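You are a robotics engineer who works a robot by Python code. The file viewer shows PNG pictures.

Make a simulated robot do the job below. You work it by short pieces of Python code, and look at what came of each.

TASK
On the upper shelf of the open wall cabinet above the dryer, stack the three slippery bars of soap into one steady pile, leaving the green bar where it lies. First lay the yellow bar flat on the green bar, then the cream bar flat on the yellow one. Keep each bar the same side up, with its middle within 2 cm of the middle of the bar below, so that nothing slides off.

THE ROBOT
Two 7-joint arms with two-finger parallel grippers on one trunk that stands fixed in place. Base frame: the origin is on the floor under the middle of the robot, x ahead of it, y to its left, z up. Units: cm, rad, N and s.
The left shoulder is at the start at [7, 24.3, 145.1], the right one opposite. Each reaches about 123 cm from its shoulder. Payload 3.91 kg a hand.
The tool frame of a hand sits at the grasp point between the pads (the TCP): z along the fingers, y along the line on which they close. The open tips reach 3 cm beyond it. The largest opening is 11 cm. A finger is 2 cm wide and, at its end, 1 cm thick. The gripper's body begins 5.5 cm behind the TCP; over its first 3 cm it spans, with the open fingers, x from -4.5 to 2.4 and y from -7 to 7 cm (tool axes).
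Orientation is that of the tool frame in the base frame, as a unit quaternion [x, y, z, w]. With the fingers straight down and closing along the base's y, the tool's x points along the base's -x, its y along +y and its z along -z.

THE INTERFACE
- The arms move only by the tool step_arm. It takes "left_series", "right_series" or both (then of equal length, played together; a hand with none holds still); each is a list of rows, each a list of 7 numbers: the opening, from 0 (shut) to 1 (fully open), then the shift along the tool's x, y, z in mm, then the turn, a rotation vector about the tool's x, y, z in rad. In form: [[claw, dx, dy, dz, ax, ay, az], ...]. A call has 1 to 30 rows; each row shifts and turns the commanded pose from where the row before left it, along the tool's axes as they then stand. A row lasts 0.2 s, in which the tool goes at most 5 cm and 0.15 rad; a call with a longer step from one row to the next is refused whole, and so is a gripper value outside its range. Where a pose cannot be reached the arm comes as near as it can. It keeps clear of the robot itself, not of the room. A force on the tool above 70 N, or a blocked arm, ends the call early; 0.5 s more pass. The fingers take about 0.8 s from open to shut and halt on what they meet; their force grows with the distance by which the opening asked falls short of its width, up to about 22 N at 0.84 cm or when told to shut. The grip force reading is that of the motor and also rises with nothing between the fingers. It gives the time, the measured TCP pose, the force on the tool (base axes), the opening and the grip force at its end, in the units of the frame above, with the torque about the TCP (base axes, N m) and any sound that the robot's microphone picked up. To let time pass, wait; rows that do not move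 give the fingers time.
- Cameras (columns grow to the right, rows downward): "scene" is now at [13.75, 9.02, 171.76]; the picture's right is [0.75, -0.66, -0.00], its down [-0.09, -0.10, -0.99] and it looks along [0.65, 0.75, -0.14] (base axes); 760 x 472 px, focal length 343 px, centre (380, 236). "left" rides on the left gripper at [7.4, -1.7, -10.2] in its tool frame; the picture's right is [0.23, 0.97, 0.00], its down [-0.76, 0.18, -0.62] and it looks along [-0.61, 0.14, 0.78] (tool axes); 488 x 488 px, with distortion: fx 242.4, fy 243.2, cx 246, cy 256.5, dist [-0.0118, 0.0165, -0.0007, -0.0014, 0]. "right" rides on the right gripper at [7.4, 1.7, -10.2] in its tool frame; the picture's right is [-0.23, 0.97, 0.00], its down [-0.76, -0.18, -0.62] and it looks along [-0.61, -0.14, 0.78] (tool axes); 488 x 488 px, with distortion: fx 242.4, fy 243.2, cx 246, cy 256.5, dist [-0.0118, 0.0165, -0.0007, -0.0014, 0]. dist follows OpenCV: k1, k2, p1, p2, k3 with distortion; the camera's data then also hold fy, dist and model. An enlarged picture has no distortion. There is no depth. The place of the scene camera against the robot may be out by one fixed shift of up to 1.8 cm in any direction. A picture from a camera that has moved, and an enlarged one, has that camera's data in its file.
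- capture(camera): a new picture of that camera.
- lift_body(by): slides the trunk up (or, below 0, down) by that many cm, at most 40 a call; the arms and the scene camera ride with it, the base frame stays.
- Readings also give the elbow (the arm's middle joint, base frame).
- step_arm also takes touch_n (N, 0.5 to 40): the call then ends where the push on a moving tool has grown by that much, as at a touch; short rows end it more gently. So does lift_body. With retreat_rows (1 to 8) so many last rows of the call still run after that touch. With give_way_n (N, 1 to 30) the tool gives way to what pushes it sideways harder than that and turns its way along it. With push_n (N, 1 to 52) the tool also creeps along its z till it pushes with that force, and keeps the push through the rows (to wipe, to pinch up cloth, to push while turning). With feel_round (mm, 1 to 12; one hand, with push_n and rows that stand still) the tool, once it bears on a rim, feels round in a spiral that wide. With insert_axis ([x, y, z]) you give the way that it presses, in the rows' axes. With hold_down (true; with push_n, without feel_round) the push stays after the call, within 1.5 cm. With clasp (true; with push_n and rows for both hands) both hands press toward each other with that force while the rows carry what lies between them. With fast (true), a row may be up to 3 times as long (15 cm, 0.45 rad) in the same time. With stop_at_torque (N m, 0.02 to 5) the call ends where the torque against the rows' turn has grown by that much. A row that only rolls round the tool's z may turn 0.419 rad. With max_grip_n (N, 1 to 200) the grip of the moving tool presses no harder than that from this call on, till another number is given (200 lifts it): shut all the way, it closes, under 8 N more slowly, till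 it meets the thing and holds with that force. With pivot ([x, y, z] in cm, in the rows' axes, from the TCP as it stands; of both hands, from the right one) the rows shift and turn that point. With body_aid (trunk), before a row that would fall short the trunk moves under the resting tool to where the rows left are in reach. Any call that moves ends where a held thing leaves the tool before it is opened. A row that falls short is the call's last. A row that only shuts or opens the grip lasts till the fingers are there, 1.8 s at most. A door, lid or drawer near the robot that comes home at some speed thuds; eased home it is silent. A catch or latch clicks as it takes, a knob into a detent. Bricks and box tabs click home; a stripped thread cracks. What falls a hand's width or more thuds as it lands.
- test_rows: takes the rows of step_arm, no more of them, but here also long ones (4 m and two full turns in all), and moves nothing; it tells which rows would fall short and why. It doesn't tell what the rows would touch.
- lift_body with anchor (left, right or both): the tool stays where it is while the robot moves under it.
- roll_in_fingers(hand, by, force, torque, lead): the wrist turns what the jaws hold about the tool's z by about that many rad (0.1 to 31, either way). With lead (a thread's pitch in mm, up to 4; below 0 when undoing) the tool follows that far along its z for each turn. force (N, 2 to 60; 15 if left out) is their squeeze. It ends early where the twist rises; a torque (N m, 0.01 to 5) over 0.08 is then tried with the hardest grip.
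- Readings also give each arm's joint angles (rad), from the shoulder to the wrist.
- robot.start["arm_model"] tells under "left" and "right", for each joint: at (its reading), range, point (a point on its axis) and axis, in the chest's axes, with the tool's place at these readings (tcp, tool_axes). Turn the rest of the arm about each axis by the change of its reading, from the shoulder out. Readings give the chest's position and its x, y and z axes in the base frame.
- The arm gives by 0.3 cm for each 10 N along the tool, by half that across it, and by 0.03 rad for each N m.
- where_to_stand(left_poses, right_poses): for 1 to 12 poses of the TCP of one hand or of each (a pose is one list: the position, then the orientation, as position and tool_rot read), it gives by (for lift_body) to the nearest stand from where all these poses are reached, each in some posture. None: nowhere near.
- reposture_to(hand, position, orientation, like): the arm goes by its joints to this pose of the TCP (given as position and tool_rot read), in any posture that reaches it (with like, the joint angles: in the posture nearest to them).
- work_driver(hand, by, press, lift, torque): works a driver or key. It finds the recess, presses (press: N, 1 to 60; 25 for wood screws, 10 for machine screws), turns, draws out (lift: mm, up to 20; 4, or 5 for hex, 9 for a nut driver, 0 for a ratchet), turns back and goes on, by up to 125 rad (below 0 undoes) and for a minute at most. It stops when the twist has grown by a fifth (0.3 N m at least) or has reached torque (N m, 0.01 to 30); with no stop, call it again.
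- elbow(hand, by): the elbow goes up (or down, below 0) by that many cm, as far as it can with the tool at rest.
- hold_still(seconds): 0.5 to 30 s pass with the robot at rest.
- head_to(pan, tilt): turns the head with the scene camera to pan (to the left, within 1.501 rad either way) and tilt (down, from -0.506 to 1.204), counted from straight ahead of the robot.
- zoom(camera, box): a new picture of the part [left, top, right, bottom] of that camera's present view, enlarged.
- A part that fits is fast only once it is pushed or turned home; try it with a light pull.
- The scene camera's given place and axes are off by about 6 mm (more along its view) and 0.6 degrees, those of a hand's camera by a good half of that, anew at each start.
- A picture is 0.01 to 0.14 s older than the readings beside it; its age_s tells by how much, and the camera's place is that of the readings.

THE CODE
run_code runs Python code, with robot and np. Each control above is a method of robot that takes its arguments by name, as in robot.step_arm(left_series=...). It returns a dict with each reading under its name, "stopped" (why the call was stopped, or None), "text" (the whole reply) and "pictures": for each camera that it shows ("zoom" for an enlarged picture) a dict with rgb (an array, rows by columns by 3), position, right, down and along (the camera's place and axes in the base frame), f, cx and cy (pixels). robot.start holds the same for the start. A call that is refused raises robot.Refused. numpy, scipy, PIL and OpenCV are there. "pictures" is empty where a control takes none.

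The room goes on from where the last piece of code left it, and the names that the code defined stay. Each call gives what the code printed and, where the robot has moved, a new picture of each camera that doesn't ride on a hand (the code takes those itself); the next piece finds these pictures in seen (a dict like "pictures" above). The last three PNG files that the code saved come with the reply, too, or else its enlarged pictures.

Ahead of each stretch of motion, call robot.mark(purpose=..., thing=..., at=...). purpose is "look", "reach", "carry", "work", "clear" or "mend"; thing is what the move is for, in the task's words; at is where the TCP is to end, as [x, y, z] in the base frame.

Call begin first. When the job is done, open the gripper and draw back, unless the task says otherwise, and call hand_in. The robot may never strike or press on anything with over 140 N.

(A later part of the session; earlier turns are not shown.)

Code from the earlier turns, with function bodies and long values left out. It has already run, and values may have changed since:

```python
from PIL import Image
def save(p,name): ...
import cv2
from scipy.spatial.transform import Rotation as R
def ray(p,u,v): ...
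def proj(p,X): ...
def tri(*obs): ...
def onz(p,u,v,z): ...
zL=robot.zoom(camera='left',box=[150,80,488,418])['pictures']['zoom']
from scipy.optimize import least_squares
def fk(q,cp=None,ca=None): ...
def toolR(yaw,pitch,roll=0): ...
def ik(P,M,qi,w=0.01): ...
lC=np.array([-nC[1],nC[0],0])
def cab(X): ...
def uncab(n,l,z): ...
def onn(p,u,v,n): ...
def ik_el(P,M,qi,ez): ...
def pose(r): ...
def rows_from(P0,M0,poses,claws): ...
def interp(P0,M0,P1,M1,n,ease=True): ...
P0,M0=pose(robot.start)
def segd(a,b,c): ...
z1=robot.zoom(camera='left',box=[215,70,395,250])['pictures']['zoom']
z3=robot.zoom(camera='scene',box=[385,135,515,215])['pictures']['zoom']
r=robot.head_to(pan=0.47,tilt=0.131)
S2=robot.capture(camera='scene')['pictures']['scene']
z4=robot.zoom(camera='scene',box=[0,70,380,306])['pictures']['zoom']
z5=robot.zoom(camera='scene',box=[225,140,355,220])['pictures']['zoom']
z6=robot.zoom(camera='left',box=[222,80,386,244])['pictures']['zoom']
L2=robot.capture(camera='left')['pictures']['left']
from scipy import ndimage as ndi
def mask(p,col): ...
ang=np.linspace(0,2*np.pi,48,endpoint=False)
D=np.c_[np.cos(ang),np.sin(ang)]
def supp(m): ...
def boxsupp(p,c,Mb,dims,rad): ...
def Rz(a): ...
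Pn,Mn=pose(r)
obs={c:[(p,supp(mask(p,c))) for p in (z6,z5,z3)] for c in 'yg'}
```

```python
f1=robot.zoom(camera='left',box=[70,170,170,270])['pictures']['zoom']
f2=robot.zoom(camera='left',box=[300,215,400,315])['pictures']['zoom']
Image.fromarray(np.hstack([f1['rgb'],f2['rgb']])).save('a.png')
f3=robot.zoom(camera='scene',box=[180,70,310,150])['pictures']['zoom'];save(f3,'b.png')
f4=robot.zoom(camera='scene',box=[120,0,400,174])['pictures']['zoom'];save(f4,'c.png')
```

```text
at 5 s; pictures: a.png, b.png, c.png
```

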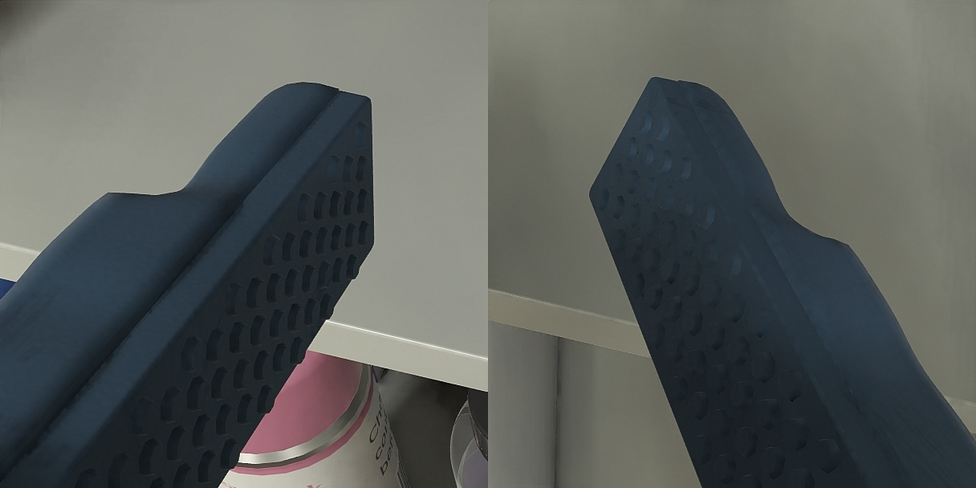

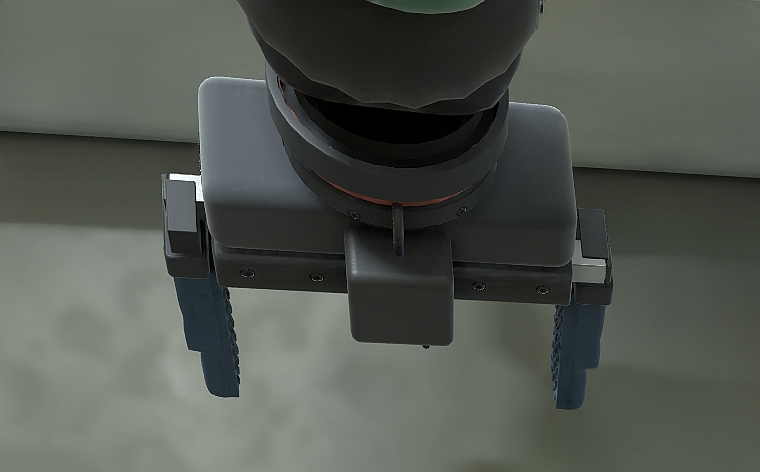

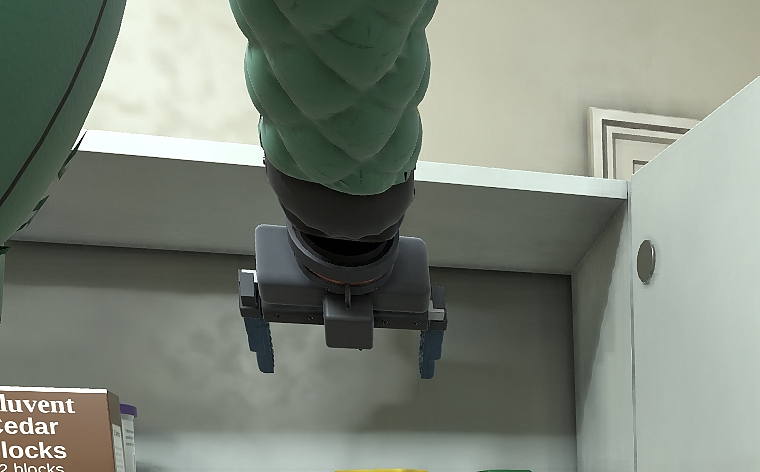

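```python
def toolray(p,u,v,P,M):
    o,d=ray(p,u,v);return M.T@(o-P),M.T@d
for p,u,v,y in[(f1,372,97,-5.5),(f1,374,246,-5.5),(f2,653-488,75,5.5),(f2,588-488,194,5.5)]:
    o,d=toolray(p,u,v,Pn,Mn);print(o+d*(y-o[1])/d[1],'z=3:',o+d*(3-o[2])/d[2],'z=2.5',o+d*(2.5-o[2])/d[2])
for u,v,y in[(240,397,-5.5),(556,408,5.5)]:
    X=Pn+Mn@np.array([-1,y,3]);print(cab(X),cab(onn(f3,u,v,cab(X)[0])))
print('tri tips',Mn.T@(tri((f1,374,246),(f3,240,397))[0]-Pn),Mn.T@(tri((f2,100,194),(f3,556,408))[0]-Pn))
print('ceiling',cab(onn(f4,627,198,100)),cab(onn(f4,420,182,100)),'shelf',cab(onn(z5,746,253,100.4)),cab(onn(z5,0,260,100.4)),cab(onn(z5,0,301,100.4)))
yc=np.array([86.1,77.2]);yy=97.4
def gpose(c,yaw,z,pitch=35,back=1.3):
    return np.array([c[0]-back*np.cos(np.radians(yaw)),c[1]-back*np.sin(np.radians(yaw)),z]),toolR(yaw,pitch)
def check(poses,q):
    for P,M in poses:
        q,e=ik(P-np.array([1.2,0.3,-0.5]),M,q);pts=cab(fk(q)[2]+np.array([1.2,0.3,-0.5]))
        print(cab(P),'wr',pts[5],'el',pts[3],'cam',cab(P+M@np.array([7.4,-1.7,-10.2])),'q',q.round(2),round(e,2))
Pp,Mp=gpose(yc,yy,180.0,35,2.0)
poses=interp(Pn,Mn,Pp,Mp,14)
check(poses[1::2],np.array(r['left_joint angles']))
rows=rows_from(Pn,Mn,poses,np.linspace(1,0.75,14))
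print(robot.test_rows(left_series=rows)['text'])
```

```text
[ 1.472 -5.5    1.286] z=3: [ 0.584 -6.052  3.   ] z=2.5 [ 0.843 -5.891  2.5  ]
[-0.272 -5.5    1.236] z=3: [-1.46 -6.07  3.  ] z=2.5 [-1.123 -5.909  2.5  ]
[0.609 5.5   2.87 ] z=3: [0.541 5.573 3.   ] z=2.5 [0.802 5.292 2.5  ]
[-1.429  5.5    2.879] z=3: [-1.511  5.568  3.   ] z=2.5 [-1.172  5.287  2.5  ]
[ 97.874   1.564 181.785] [ 97.874   2.025 182.621]
[ 98.603  -9.411 181.754] [ 98.603  -9.045 182.768]
tri tips [-0.735 -5.824  1.933] [-0.657  4.965  1.754]
ceiling [100.    -27.057 199.051] [100.     -9.646 198.669] shelf [100.4   -27.191 173.178] [100.4     2.115 172.815] [100.4     2.206 171.255]
[ 96.971  -4.225 183.731] wr [ 79.953  -6.153 191.961] el [ 30.018  -8.92  194.127] cam [ 90.828  -3.202 194.817] q [ 2.81 -0.24  2.28  1.65  0.32  0.34  0.09] 0.0
[ 99.596  -4.594 183.167] wr [ 83.12   -8.471 191.803] el [ 33.356 -13.848 191.16 ] cam [ 93.611  -4.176 194.378] q [ 2.69 -0.26  2.17  1.56  0.33  0.43  0.22] 0.0
[103.185  -5.099 182.395] wr [ 87.841 -11.494 191.6  ] el [ 38.489 -18.384 186.837] cam [ 97.537  -5.465 193.782] q [ 2.52 -0.26  2.04  1.43  0.32  0.58  0.41] 0.0
[107.096  -5.649 181.555] wr [ 93.462 -14.518 191.379] el [ 44.583 -20.501 182.389] cam [101.964  -6.788 193.133] q [ 2.38 -0.21  1.92  1.26  0.28  0.77  0.61] 0.0
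[110.685  -6.154 180.783] wr [ 99.008 -16.975 191.158] el [ 50.629 -20.048 178.682] cam [106.148  -7.906 192.532] q [ 2.27 -0.13  1.85  1.06  0.25  0.98  0.77] 0.0
[113.31   -6.523 180.219] wr [103.267 -18.544 190.976] el [ 55.494 -18.146 176.033] cam [109.272  -8.654 192.087] q [ 2.21 -0.04  1.81  0.87  0.23  1.16  0.88] 0.0
[114.327  -6.666 180.   ] wr [104.958 -19.096 190.899] el [ 57.56  -16.938 174.948] cam [110.496  -8.927 191.912] q [ 2.18 -0.    1.8   0.78  0.23  1.24  0.93] 0.0
every row is in reach
at 5 s; pictures: scene
```

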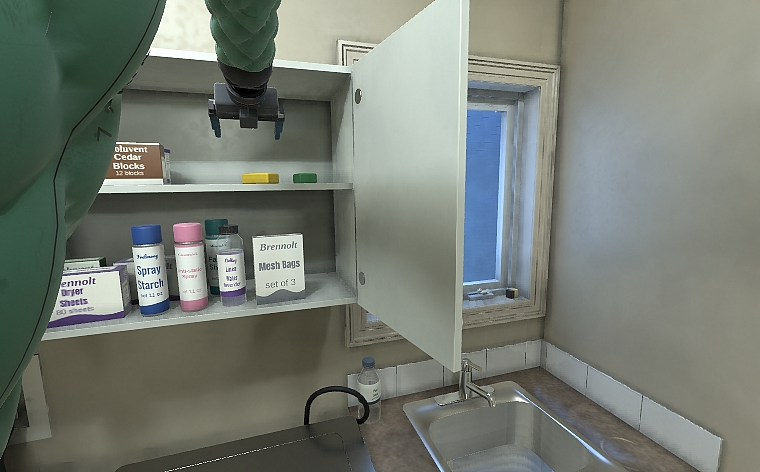

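```python
robot.mark(purpose='reach',thing='yellow bar of soap',at=list(map(float,Pp)))
r=robot.step_arm(left_series=rows);print(r['text'])
Pn,Mn=pose(r);print(Pn-Pp,cab(r['left_elbow']))
L3=robot.capture(camera='left')['pictures']['left']
Image.fromarray(L3['rgb']).resize((976,976),Image.LANCZOS).save('a.png')
```

```text
time_s: 8.7
left_position: [86.34, 75.15, 180.18]
left_tool_rot: [0.587, 0.665, 0.306, -0.345]
left_wrist_force: [0.6, -0.2, 0.3]
left_torque: [-0.01, -0.01, 0.02]
left_width: 8.2
left_finger_force: 0.1
left_joint angles: [2.208, -0.005, 1.834, 0.794, 0.19, 1.223, 0.939]
left_elbow: [51.0, 27.52, 176.55]
right_position: [54.08, 4.54, 203.22]
right_tool_rot: [0.001, 1.0, 0.001, 0.0]
right_wrist_force: [-0.1, -0.7, 0.2]
right_torque: [0.01, -0.02, 0.02]
right_width: 11.01
right_finger_force: 0.1
right_joint angles: [2.986, 0.024, -2.395, 1.025, -0.14, 2.005, -2.464]
right_elbow: [17.87, -22.95, 198.09]
left joints allow a turn about the tool's z of: [4.189, -2.269]
trunk travel left (down, up): [-89.6, 4.4]
chest position: [1.26, 0.28, 144.99]
chest axes: [[1.0, 0.0, -0.0086], [0.0, 1.0, -0.0024], [0.0086, 0.0024, 1.0]]
head pan, tilt: [0.469, 0.131]
[-0.018 -0.067  0.18 ] [ 55.695 -16.013 176.55 ]
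at 9 s; pictures: scene, a.png
```

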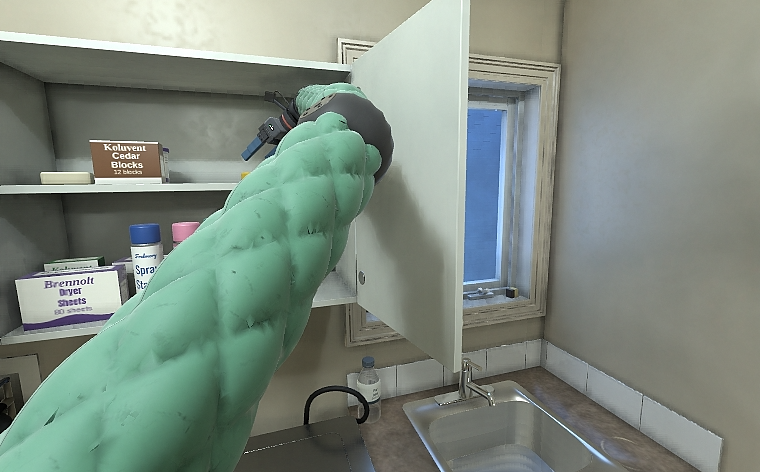

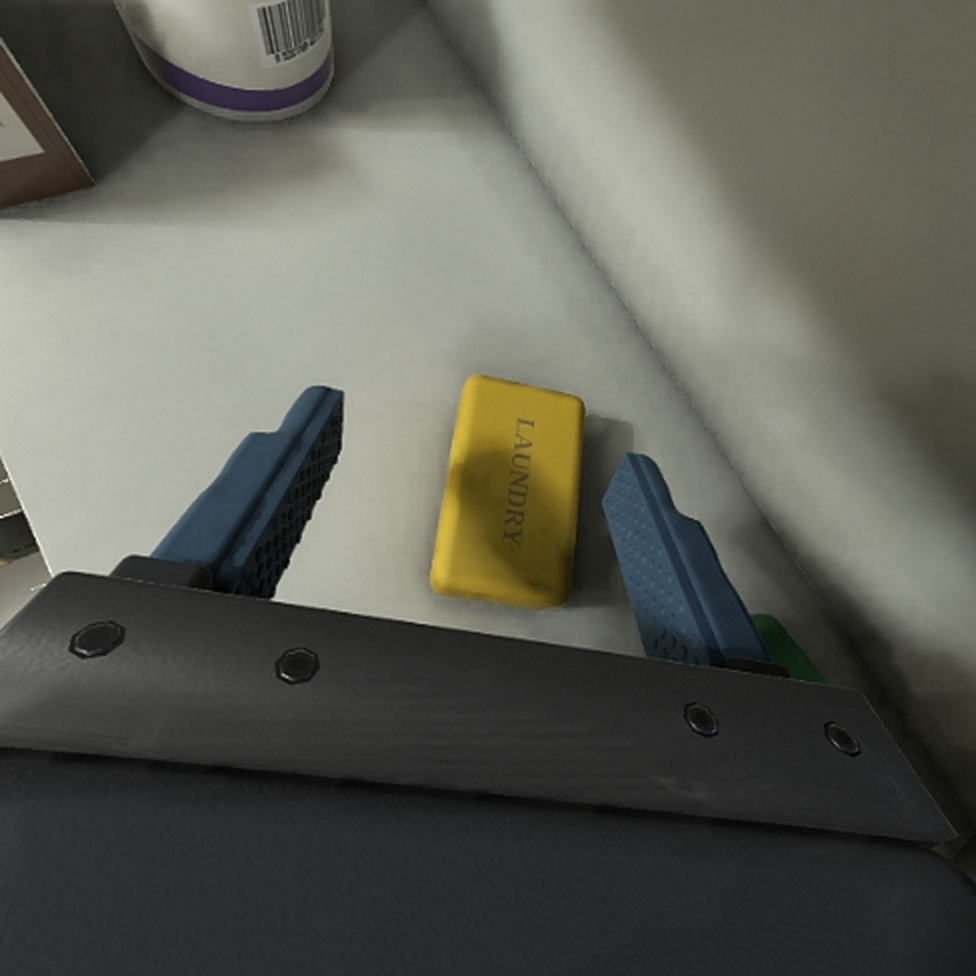

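```python
z7=robot.zoom(camera='left',box=[150,155,330,335])['pictures']['zoom']
Image.fromarray(z7['rgb']).resize((976,976),Image.LANCZOS).save('a.png')
z8=robot.zoom(camera='scene',box=[0,130,130,210])['pictures']['zoom'];save(z8,'b.png')
z9=robot.zoom(camera='scene',box=[190,110,335,200])['pictures']['zoom'];save(z9,'c.png')
P3,M3=Pn.copy(),Mn.copy()
P2,M2=np.array([71.42,64.21,183.95]),R.from_quat([0.771,0.344,0.489,-0.22]).as_matrix()
def cor(p,M,c):
    q=dict(p);q['position']=p['position']+M@c[:3];Rr=R.from_rotvec(M@c[3:6]).as_matrix()
    for k in('right','down','along'):q[k]=Rr@p[k]
    return q
s6=supp(mask(z6,'y'));s7=supp(mask(z7,'y'))
for c in (np.zeros(6),np.array([0,0.32,0,0,0,0]),np.array([0,0.2,0,-0.009,0,0])):
    def f(x):
        return np.r_[boxsupp(cor(z6,M2,c),np.array([x[0],x[1],x[7]+x[5]/2]),Rz(x[2]),x[3:6],x[6])-s6,boxsupp(cor(z7,M3,c),np.array([x[0],x[1],x[7]+x[5]/2]),Rz(x[2]),x[3:6],x[6])-s7]
    s=least_squares(f,[86,77,97,8.2,4.8,2.8,0.5,173.3]);print(s.x,np.std(s.fun))
    print(' cedar',tri((cor(L2,M2,c),135/2,322/2),(cor(L3,M3,c),94/2,184/2)))
```

```text
[ 87.555  78.263  96.953   9.121   5.362   2.839   0.717 171.836] 2.2515400979648894
 cedar (array([ 66.158,  86.703, 171.888]), [0.02, 0.02])
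[ 87.903  78.275  96.972   9.05    5.293   2.866   0.593 171.679] 0.9588270488612713
 cedar (array([ 66.38 ,  86.789, 171.715]), [0.05, 0.05])
[ 87.936  78.165  96.602   8.91    5.185   2.867   0.483 171.75 ] 1.2779160587488976
 cedar (array([ 66.56 ,  86.841, 171.673]), [0.09, 0.09])
at 9 s; pictures: a.png, b.png, c.png
```

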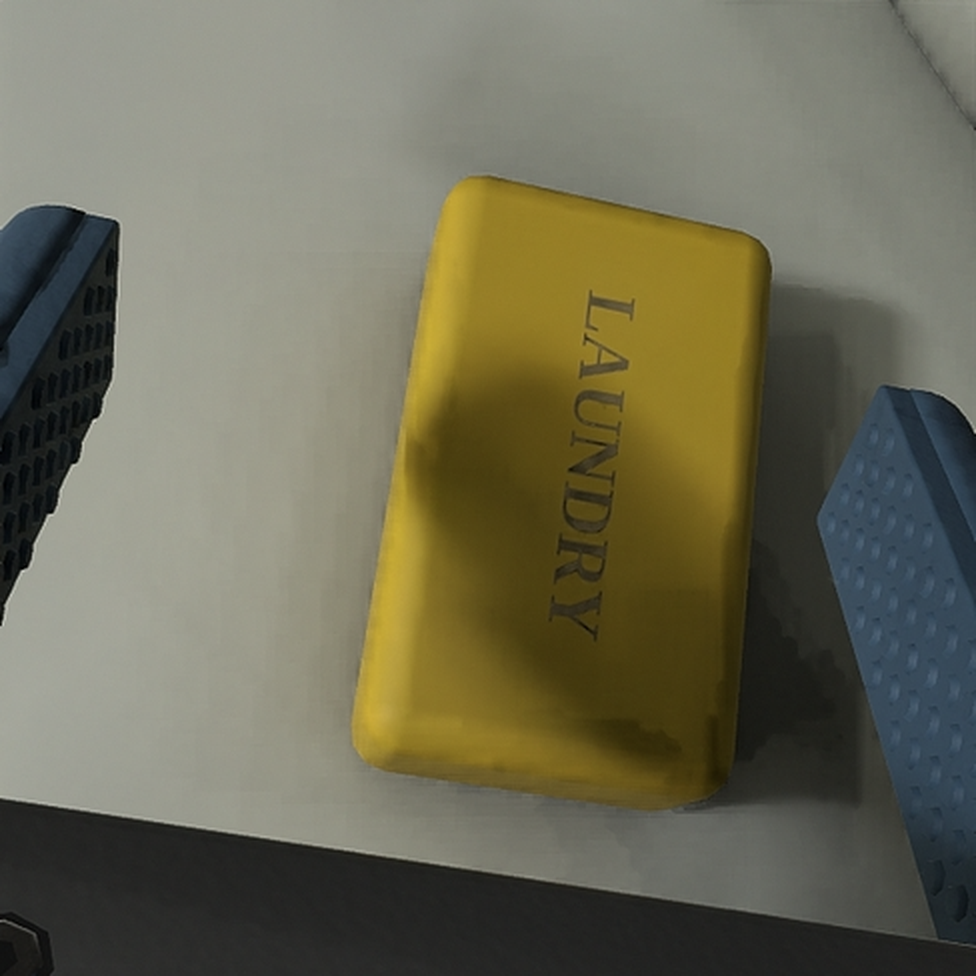

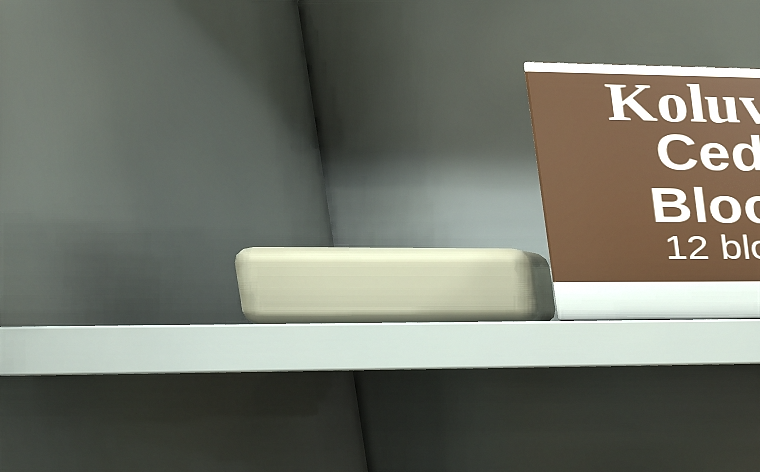

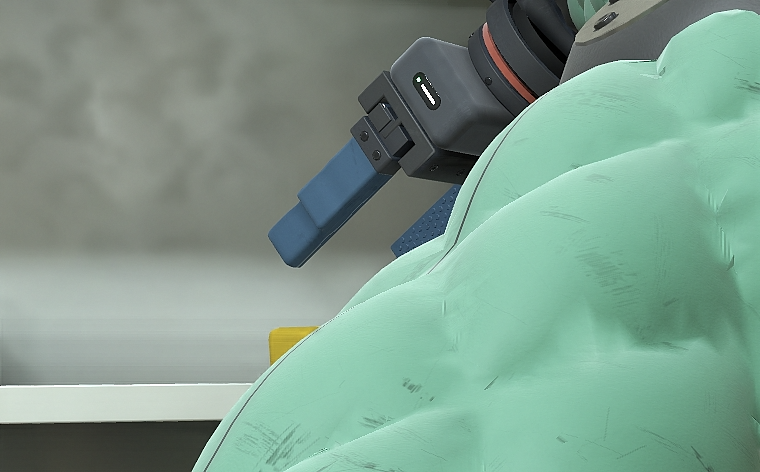

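```python
X=P3+M3@np.array([-0.95,-4.1,2.2]);print('tip',cab(X),cab(onn(z9,297,267,cab(X)[0])),'shelf',cab(onn(z9,240,382,101)),'ytop',cab(onn(z9,300,326,118)))
def cors(p,c):
    Mc=np.array([p['right'],p['down'],p['along']]).T
    q=dict(p);q['position']=p['position']+c[:3];Rr=R.from_rotvec(Mc@c[3:6]).as_matrix()
    for k in('right','down','along'):q[k]=Rr@p[k]
    return q
sy5=supp(mask(z5,'y'));sg5=supp(mask(z5,'g'));sg6=supp(mask(z6,'g'))
up=[0,24,28,32,36,40,44]
def linres(p,u,v,A,dirv):
    a=proj(p,A);b=proj(p,A+dirv*10);t=(b-a)/np.linalg.norm(b-a);return t[0]*(v-a[1])-t[1]*(u-a[0])
def BA(x):
    c=x[:6];cs=x[6:12];zs=x[12];Y=x[13:20];G=x[20:27];tz,tx=x[27:29];ne,ae=x[29:31];ced=np.r_[x[31:33],zs];ced2=np.r_[x[33:35],zs]
    res=[c[:3]/0.25,c[3:]/0.005,cs[:3]/1.0,cs[3:]/0.008,[(tx-0.97)/0.05]]
    def B(p,b):return boxsupp(p,np.array([b[0],b[1],zs+b[5]/2]),Rz(b[2]),b[3:6],b[6])
    res+=[(B(cor(z6,M2,c),Y)-s6)/3,(B(cor(z7,M3,c),Y)-s7)/4,(B(cor(z6,M2,c),G)-sg6)/3]
    res+=[(B(cors(z5,cs),Y)-sy5)[up]/2,(B(cors(z5,cs),G)-sg5)[up]/2]
    for p,P,M,u,v,sx,y in[(f1,P2,M2,372,97,1,-5.5),(f1,P2,M2,374,246,-1,-5.5),(f2,P2,M2,165,75,1,5.5),(f2,P2,M2,100,194,-1,5.5),
                           (z7,P3,M3,59.5,109.5,1,-4.1),(z7,P3,M3,57,190,-1,-4.1),(z7,P3,M3,441,192,1,4.1),(z7,P3,M3,408,259,-1,4.1)]:
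        res.append((proj(cor(p,M,c),P+M@np.array([sx*tx,y,tz]))-[u,v])/(p['f']/300))
    for p,P,M,u,v,y in[(f3,P2,M2,240,397,-5.5),(f3,P2,M2,556,408,5.5),(z9,P3,M3,298,268,-4.1)]:
        res.append((proj(cors(p,cs),P+M@np.array([-tx,y,tz]))-[u,v])/4)
    dv=Rz(ae)@lC;A=uncab(ne,0,zs)
    res.append([linres(cor(L2,M2,c),u/2,v/2,A,dv)/1.0 for u,v in[(0,406),(400,503),(852,609)]])
    res.append([linres(cor(L3,M3,c),u/2,v/2,A,dv)/1.5 for u,v in[(0,456),(52,575)]])
    res.append([linres(cor(zL,M0,c),u,v,A,dv)/1.5 for u,v in[(52,328),(250,241),(486,140)]])
    res.append([linres(cors(p,cs),u,v,A,dv)/2 for p,u,v in[(z5,746,253),(z5,0,260),(z9,240,382),(z8,0,326)]])
    res+=[proj(cor(L2,M2,c),ced)-[67.5,161],proj(cor(L3,M3,c),ced)-[47,92],proj(cor(L2,M2,c),ced2)-[48,193.5],(proj(cor(zL,M0,c),ced2)-[327,229])/2]
    return np.concatenate([np.ravel(a) for a in res])
x0=np.r_[np.zeros(12),172,87.9,78.2,97,9,5.3,2.9,0.5,98,71.5,53,9,5.3,2.9,0.5,2.2,0.97,101,0,66.4,86.8,63.5,83]
s=least_squares(BA,x0,loss='soft_l1');xb=s.x
print('hand',xb[:6],'scene',xb[6:12],'zs',xb[12]);print('Y',xb[13:20]);print('G',xb[20:27]);print(xb[27:]);print(s.fun[:13].round(1),s.fun[-58:].round(1))
```

```text
tip [111.772  -3.22  178.131] [111.772  -2.226 178.588] shelf [101.     -0.281 172.885] ytop [118.     -1.856 176.015]
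hand [-0.032  0.363  0.233  0.002  0.005 -0.001] scene [-0.588 -1.04  -0.33  -0.012 -0.001  0.01 ] zs 171.87676506584071
Y [87.833 78.36  97.176  8.803  5.127  2.949  0.538]
G [98.472 71.479 53.197  8.79   5.124  2.983  0.592]
[  2.597   0.97  101.423   0.35   66.551  86.803  63.53   83.262]
[-0.1  1.5  0.9  0.5  1.  -0.3 -0.6 -1.  -0.3 -1.5 -0.1  1.2 -0. ] [ 0.1  0.   0.7  0.5 -0.1  0.1 -0.2 -0.1  0.1 -0.1  0.1  0.   0.  -0.2
 -0.1 -0.1 -0.  -0.5  0.2 -0.3 -0.2 -0.7 -0.1 -0.6  1.2  1.   0.4  1.
 -0.4 -0.1  0.   0.6  0.4 -1.3 -0.9 -1.   1.6 -1.8 -0.1 -0.8  0.2  0.5
  0.6 -1.6 -1.6 -0.   0.2  0.3  0.6 -0.1 -0.5 -0.7  0.   1.   0.1 -0.3
 -0.2 -1.4]
at 9 s; pictures: none, as the robot has not moved
```

```python
cH=xb[:6].copy();cS=xb[6:12].copy();ZS=172.0
def sm(s): s=np.clip(s,0,1);return s*s*(3-2*s)
Pg,Mg=gpose([87.85,78.33],97.1,174.8,35,0.95)
n=8;poses=[]
rv=R.from_matrix(Mn.T@Mg).as_rotvec()
for i in range(1,n+1):
    s=i/n;P=Pn+(Pg-Pn)*np.array([sm(s/0.65),sm(s/0.9),sm(s)])
    poses.append((P,Mn@R.from_rotvec(rv*sm(s)).as_matrix()))
rows=rows_from(Pn,Mn,poses,[0.75]*n)
t=robot.test_rows(left_series=rows)['text'];print(t)
if 'every row' in t:
    robot.mark(purpose='reach',thing='yellow bar of soap',at=list(map(float,Pg)))
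    r=robot.step_arm(left_series=rows);print(r['text'])
    Pn,Mn=pose(r);print(Pn-Pg)
    L4=robot.capture(camera='left')['pictures']['left']
    z10=robot.zoom(camera='left',box=[140,125,340,325])['pictures']['zoom']
    Image.fromarray(z10['rgb']).resize((976,976),Image.LANCZOS).save('a.png')
    z11=robot.zoom(camera='scene',box=[190,120,320,200])['pictures']['zoom'];save(z11,'b.png')
```

```text
every row is in reach
time_s: 10.6
left_position: [87.82, 77.54, 174.72]
left_tool_rot: [0.587, 0.665, 0.306, -0.346]
left_wrist_force: [0.0, -0.3, 0.7]
left_torque: [0.02, 0.02, -0.01]
left_width: 8.2
left_finger_force: 0.1
left_joint angles: [2.162, 0.021, 1.866, 0.806, 0.18, 1.168, 0.979]
left_elbow: [52.28, 28.89, 174.37]
right_position: [54.11, 4.56, 203.21]
right_tool_rot: [0.001, 1.0, 0.001, 0.0]
right_wrist_force: [0.5, -0.6, 0.3]
right_torque: [-0.03, 0.0, 0.0]
right_width: 11.01
right_finger_force: 0.0
right_joint angles: [2.986, 0.023, -2.395, 1.025, -0.14, 2.005, -2.463]
right_elbow: [17.87, -22.95, 198.09]
left joints allow a turn about the tool's z of: [4.189, -2.094]
trunk travel left (down, up): [-89.6, 4.4]
chest position: [1.29, 0.27, 144.96]
chest axes: [[1.0, 0.0, -0.0088], [0.0, 1.0, -0.0023], [0.0088, 0.0023, 1.0]]
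head pan, tilt: [0.469, 0.131]
[-0.147  0.153 -0.08 ]
at 11 s; pictures: scene, a.png, b.png
```

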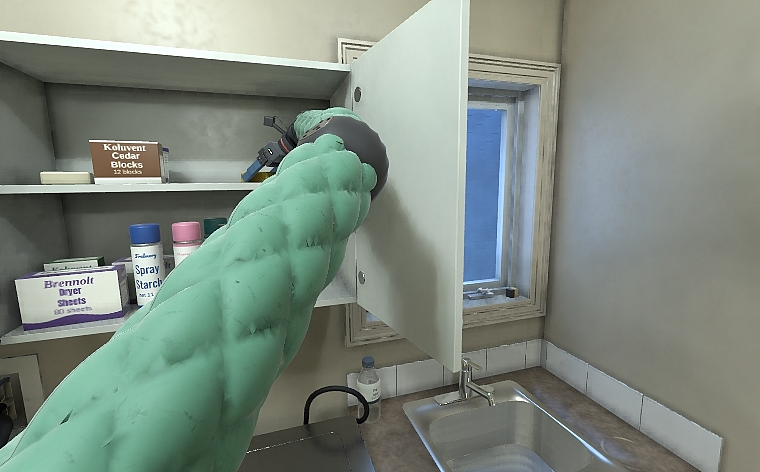

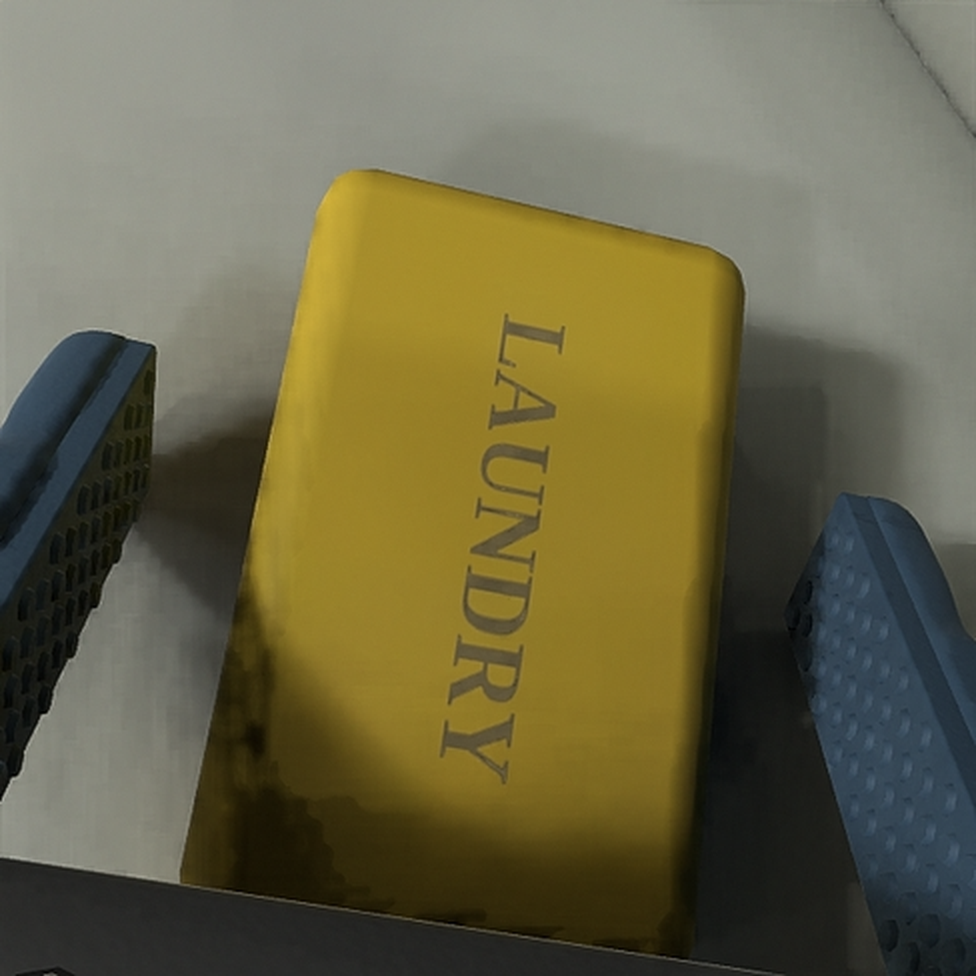

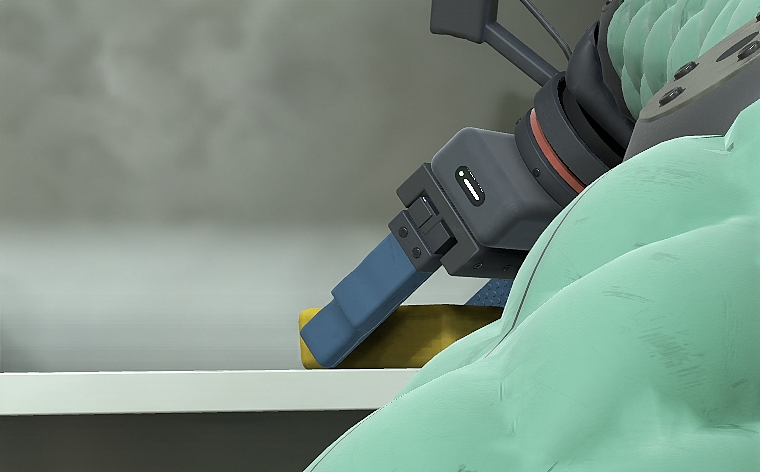

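```python
Yd=xb[16:19].copy()
print((boxsupp(cor(z10,Mn,cH),np.array([xb[13],xb[14],xb[12]+Yd[2]/2]),Rz(xb[15]),Yd,0.54)-supp(mask(z10,'y')))[[0,30,36,38,42]])
robot.mark(purpose='reach',thing='yellow bar of soap',at=list(map(float,Pn)))
r=robot.step_arm(left_series=[[0,0,0,0,0,0,0]],max_grip_n=15);print(r['text'])
Pn,Mn=pose(r);Pgy,Mgy=Pn.copy(),Mn.copy()
z12=robot.zoom(camera='left',box=[140,125,340,325])['pictures']['zoom']
Image.fromarray(z12['rgb']).resize((976,976),Image.LANCZOS).save('a.png')
z13=robot.zoom(camera='scene',box=[190,120,320,200])['pictures']['zoom'];save(z13,'b.png')
```

```text
[ 2.179 -1.098  2.333  1.596  3.105]
time_s: 12.5
left_position: [87.97, 77.49, 174.78]
left_tool_rot: [0.587, 0.666, 0.305, -0.345]
left_wrist_force: [0.2, 0.2, 2.2]
left_mean force: [0.16, 0.05, 0.45]
left_torque: [-0.08, 0.03, 0.0]
left_width: 5.19
left_finger_force: 13.0
left_joint angles: [2.162, 0.021, 1.866, 0.803, 0.182, 1.173, 0.979]
left_elbow: [52.31, 29.05, 174.29]
right_position: [54.11, 4.59, 203.2]
right_tool_rot: [0.001, 1.0, 0.001, 0.0]
right_wrist_force: [-0.1, 0.3, 0.1]
right_mean force: [0.13, 0.04, -0.07]
right_torque: [-0.01, 0.03, -0.01]
right_width: 11.01
right_finger_force: 0.1
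right_joint angles: [2.986, 0.023, -2.395, 1.025, -0.14, 2.005, -2.463]
right_elbow: [17.87, -22.95, 198.09]
left joints allow a turn about the tool's z of: [4.189, -2.094]
trunk travel left (down, up): [-89.6, 4.4]
chest position: [1.27, 0.29, 144.96]
chest axes: [[1.0, 0.0, -0.0087], [0.0, 1.0, -0.0025], [0.0087, 0.0025, 1.0]]
head pan, tilt: [0.469, 0.131]
at 13 s; pictures: scene, a.png, b.png
```

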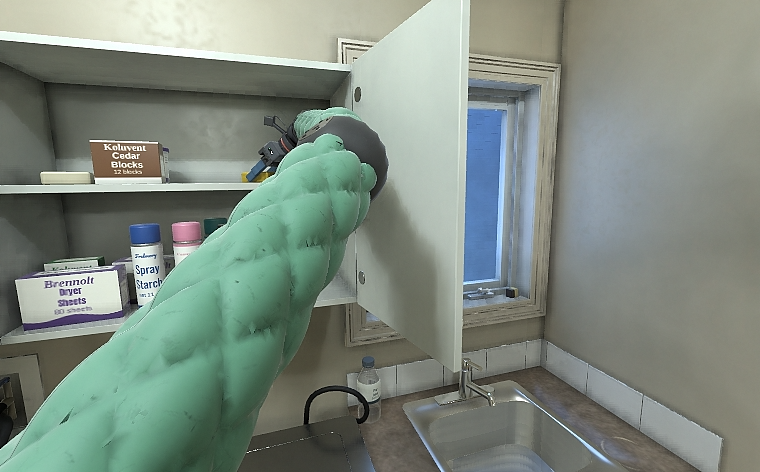

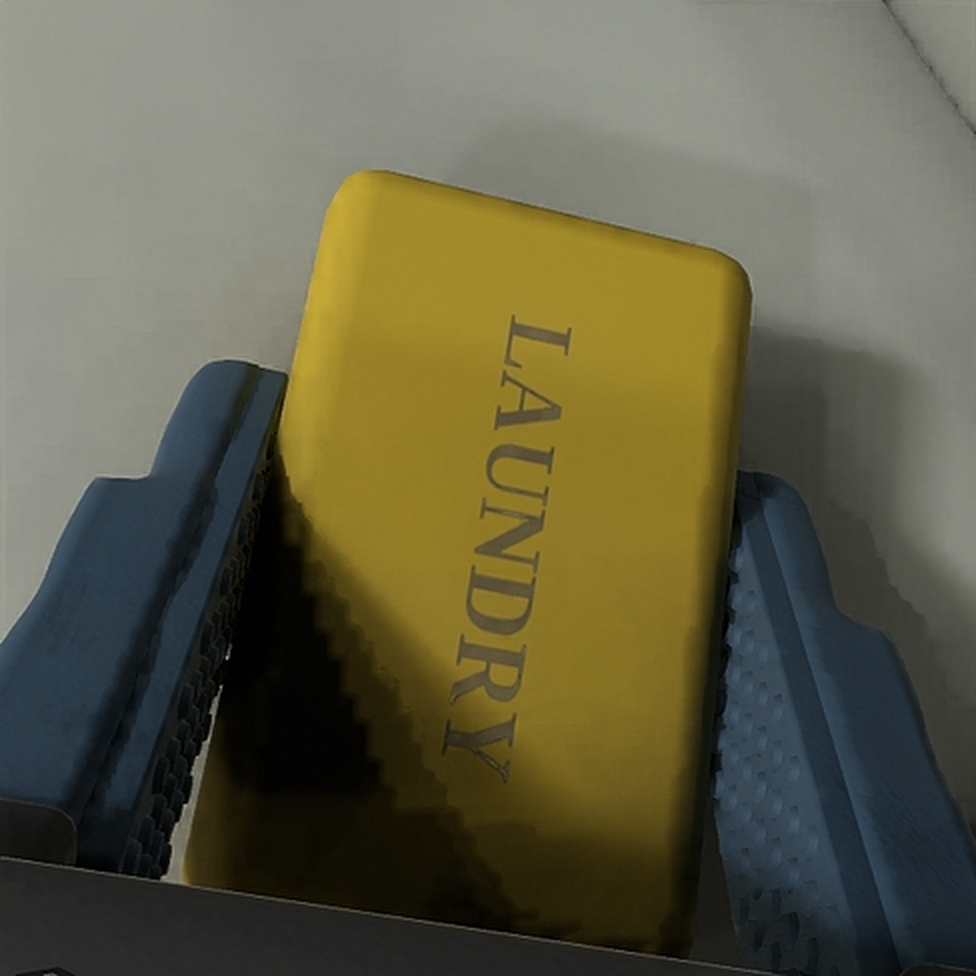

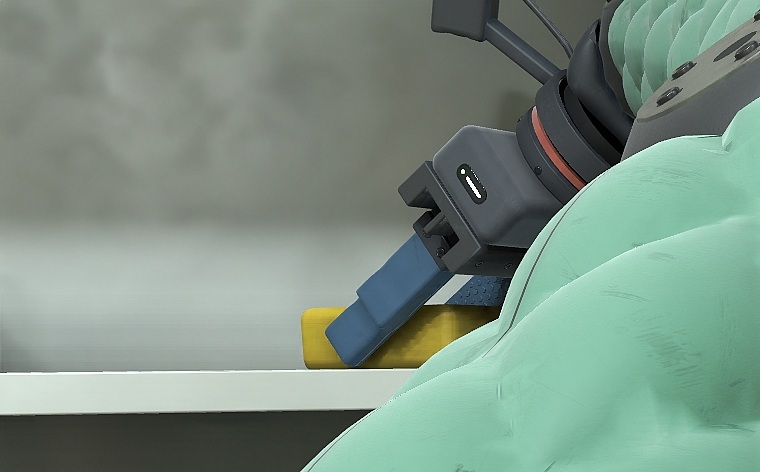

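```python
Gc=np.array([98.5,71.5]);Gyaw=53.2
Pc,Mc=Pg.copy(),Mg.copy()
Pt,Mt=gpose(Gc,Gyaw,174.8+2.95+0.9,35,0.87)
n=18;poses=[];rv=R.from_matrix(Mc.T@Mt).as_rotvec()
for i in range(1,n+1):
    s=i/n;h=sm((s-0.2)/0.75)
    P=Pc+(Pt-Pc)*h;P[2]=Pc[2]+4.8*sm(s/0.42)+(Pt[2]-Pc[2]-4.8)*sm((s-0.75)/0.25)
    poses.append((P,Mc@R.from_rotvec(rv*h).as_matrix()))
check(poses[1::2],np.array(r['left_joint angles']))
rows=rows_from(Pc,Mc,poses,[0]*n)
t=robot.test_rows(left_series=rows)['text'];print(t)
if 'every row' in t:
    robot.mark(purpose='carry',thing='yellow bar of soap',at=list(map(float,Pt)))
    r=robot.step_arm(left_series=rows);print(r['text'])
    Pc,Mc=Pt,Mt
    Pn,Mn=pose(r);print(Pn-Pt)
    L5=robot.capture(camera='left')['pictures']['left'];save(L5,'c.png')
    z14=robot.zoom(camera='left',box=[140,125,340,325])['pictures']['zoom']
    Image.fromarray(z14['rgb']).resize((976,976),Image.LANCZOS).save('a.png')
    z15=robot.zoom(camera='scene',box=[230,120,360,200])['pictures']['zoom'];save(z15,'b.png')
```

```text
[116.996  -6.241 175.63 ] wr [107.562 -18.622 186.529] el [ 59.267 -16.249 173.579] cam [113.153  -8.482 187.542] q [2.16 0.03 1.86 0.77 0.18 1.19 0.97] 0.0
[117.003  -6.272 177.409] wr [107.544 -18.633 188.308] el [ 59.713 -15.286 173.931] cam [113.155  -8.504 189.321] q [2.17 0.05 1.86 0.73 0.17 1.23 0.97] 0.0
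[117.209  -7.22  179.071] wr [107.002 -18.971 189.97 ] el [ 59.53  -14.71  174.673] cam [113.23   -9.21  190.983] q [2.19 0.06 1.88 0.7  0.18 1.21 0.92] 0.0
[117.632  -9.162 179.6  ] wr [106.017 -19.525 190.499] el [ 58.396 -14.988 175.757] cam [113.433 -10.632 191.512] q [2.21 0.04 1.92 0.73 0.2  1.13 0.84] 0.0
[118.171 -11.641 179.6  ] wr [105.035 -19.991 190.499] el [ 57.054 -15.143 177.082] cam [113.79  -12.413 191.512] q [2.25 0.02 1.99 0.77 0.22 1.01 0.72] 0.0
[118.728 -14.199 179.6  ] wr [104.383 -20.244 190.498] el [ 56.128 -14.611 178.441] cam [114.279 -14.231 191.512] q [2.28 0.02 2.07 0.8  0.25 0.91 0.59] 0.0
[119.203 -16.381 179.567] wr [104.144 -20.323 190.466] el [ 55.756 -13.649 179.518] cam [114.795 -15.779 191.48 ] q [2.31 0.03 2.15 0.81 0.27 0.84 0.47] 0.0
[119.496 -17.729 179.046] wr [104.148 -20.329 189.944] el [ 55.617 -13.004 180.105] cam [115.159 -16.741 190.958] q [2.33 0.04 2.21 0.82 0.29 0.79 0.39] 0.0
[119.544 -17.95  178.65 ] wr [104.16  -20.328 189.548] el [ 55.536 -12.981 180.194] cam [115.221 -16.899 190.562] q [2.33 0.04 2.22 0.83 0.29 0.78 0.37] 0.0
every row is in reach
time_s: 16.5
left_position: [97.96, 71.11, 178.59]
left_tool_rot: [0.793, 0.399, 0.413, -0.206]
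left_wrist_force: [0.1, 0.0, -1.1]
left_torque: [-0.02, 0.01, 0.0]
left_width: 5.19
left_finger_force: 12.9
left_joint angles: [2.334, 0.031, 2.196, 0.838, 0.326, 0.777, 0.361]
left_elbow: [47.67, 28.59, 180.82]
right_position: [54.15, 4.6, 203.2]
right_tool_rot: [0.001, 1.0, 0.001, 0.0]
right_wrist_force: [0.2, -0.7, -0.7]
right_torque: [0.01, -0.02, -0.01]
right_width: 11.01
right_finger_force: 0.1
right_joint angles: [2.986, 0.023, -2.395, 1.025, -0.14, 2.007, -2.463]
right_elbow: [17.87, -22.95, 198.09]
left joints allow a turn about the tool's z of: [3.491, -2.793]
trunk travel left (down, up): [-89.6, 4.4]
chest position: [1.3, 0.32, 144.95]
chest axes: [[1.0, 0.0, -0.0089], [0.0, 1.0, -0.0027], [0.0089, 0.0027, 1.0]]
head pan, tilt: [0.469, 0.131]
[-0.019  0.307 -0.06 ]
at 16 s; pictures: scene, c.png, a.png, b.png
```

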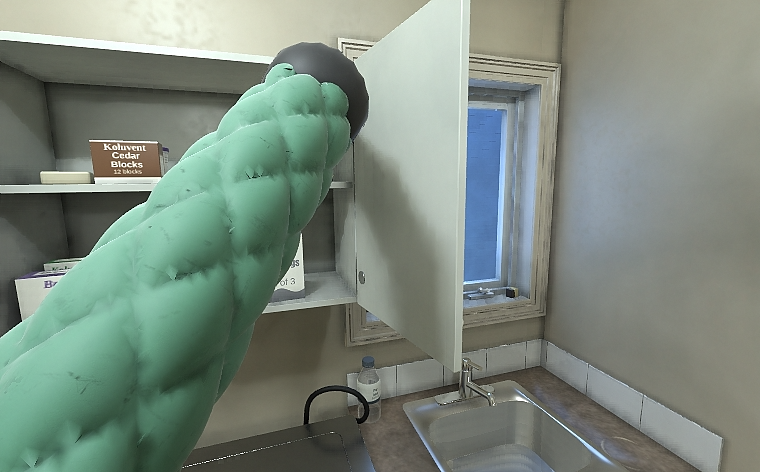

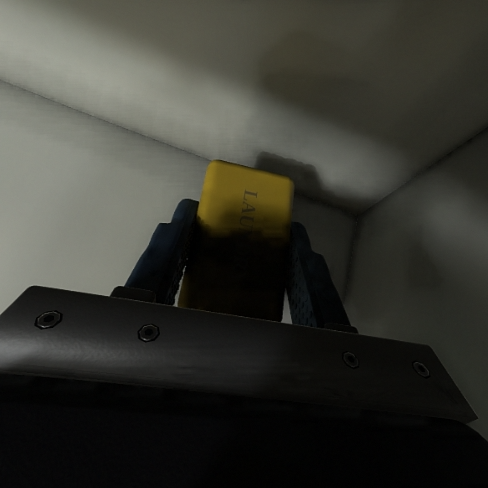

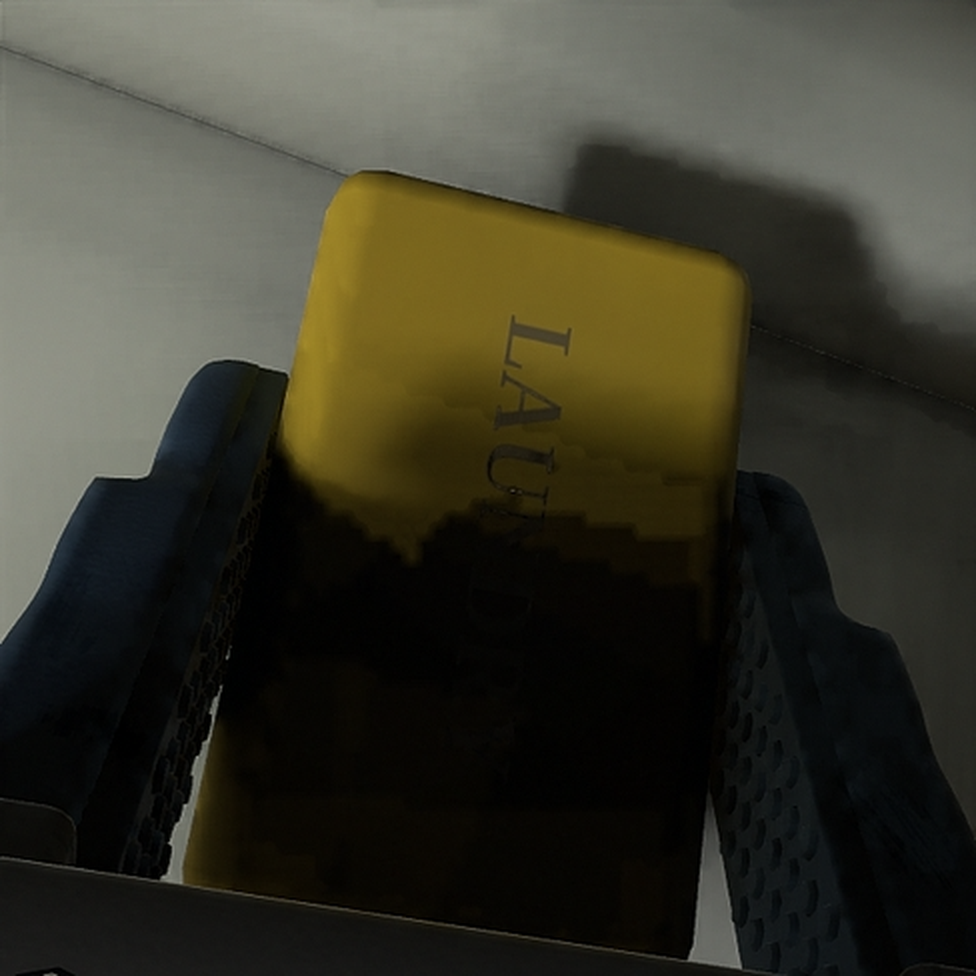

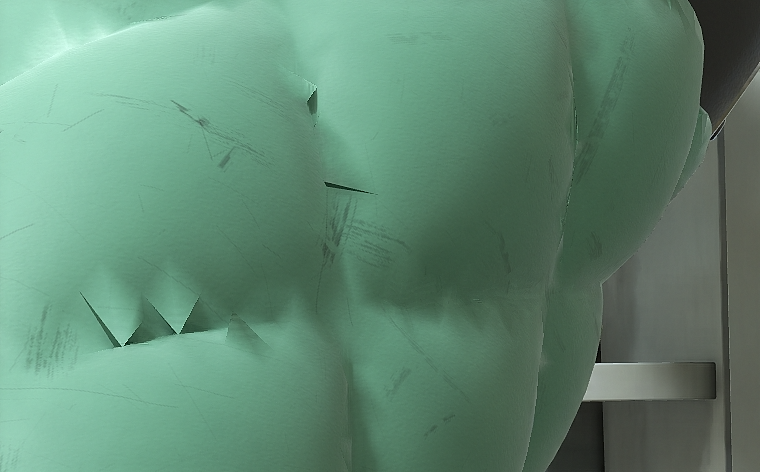

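```python
print('corner',cab(onz(cor(L2,M2,cH),400,147,171.9)),cab(onz(cor(L5,Mn,cH),359,218,171.9)))
Pt=Pc+np.array([0,0,-1.1])
rows=rows_from(Pc,Mc,[(Pc+np.array([0,0,-d]),Mc) for d in (0.25,0.5,0.7,0.85,0.98,1.1)],[0]*6)
robot.mark(purpose='carry',thing='yellow bar of soap',at=list(map(float,Pt)))
r=robot.step_arm(left_series=rows,touch_n=2.0);print(r['text'])
Pn,Mn=pose(r);print(Pn-Pt)
z14=robot.zoom(camera='left',box=[140,125,340,325])['pictures']['zoom']
def bright(a,g=0.5): return (255*(a/255.)**g).astype(np.uint8)
Image.fromarray(bright(z14['rgb'])).resize((976,976),Image.LANCZOS).save('a.png')
```

```text
corner [129.476 -28.43  171.9  ] [128.877 -27.91  171.9  ]
time_s: 18.3
left_position: [98.0, 70.89, 177.68]
left_tool_rot: [0.793, 0.399, 0.411, -0.207]
left_wrist_force: [0.4, -0.5, 1.8]
left_torque: [-0.01, 0.07, 0.03]
left_width: 5.19
left_finger_force: 12.9
left_joint angles: [2.33, 0.023, 2.196, 0.857, 0.332, 0.763, 0.36]
left_elbow: [47.92, 28.44, 180.58]
right_position: [54.16, 4.59, 203.28]
right_tool_rot: [0.001, 1.0, 0.001, 0.0]
right_wrist_force: [0.2, -0.5, -0.1]
right_torque: [0.0, 0.0, -0.01]
right_width: 11.01
right_finger_force: 0.0
right_joint angles: [2.985, 0.023, -2.395, 1.025, -0.14, 2.005, -2.463]
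right_elbow: [18.21, -23.06, 197.92]
left joints allow a turn about the tool's z of: [3.491, -2.793]
trunk travel left (down, up): [-89.5, 4.5]
chest position: [1.24, 0.27, 144.95]
chest axes: [[1.0, 0.0, -0.0085], [0.0, 1.0, -0.0023], [0.0085, 0.0023, 1.0]]
head pan, tilt: [0.469, 0.131]
stopped in row 6 (left hand): the force on the tool changed by as much as was asked; the commanded pose now lies on the row's line, as far along as the tool got
[0.021 0.087 0.13 ]
at 18 s; pictures: scene, a.png
```

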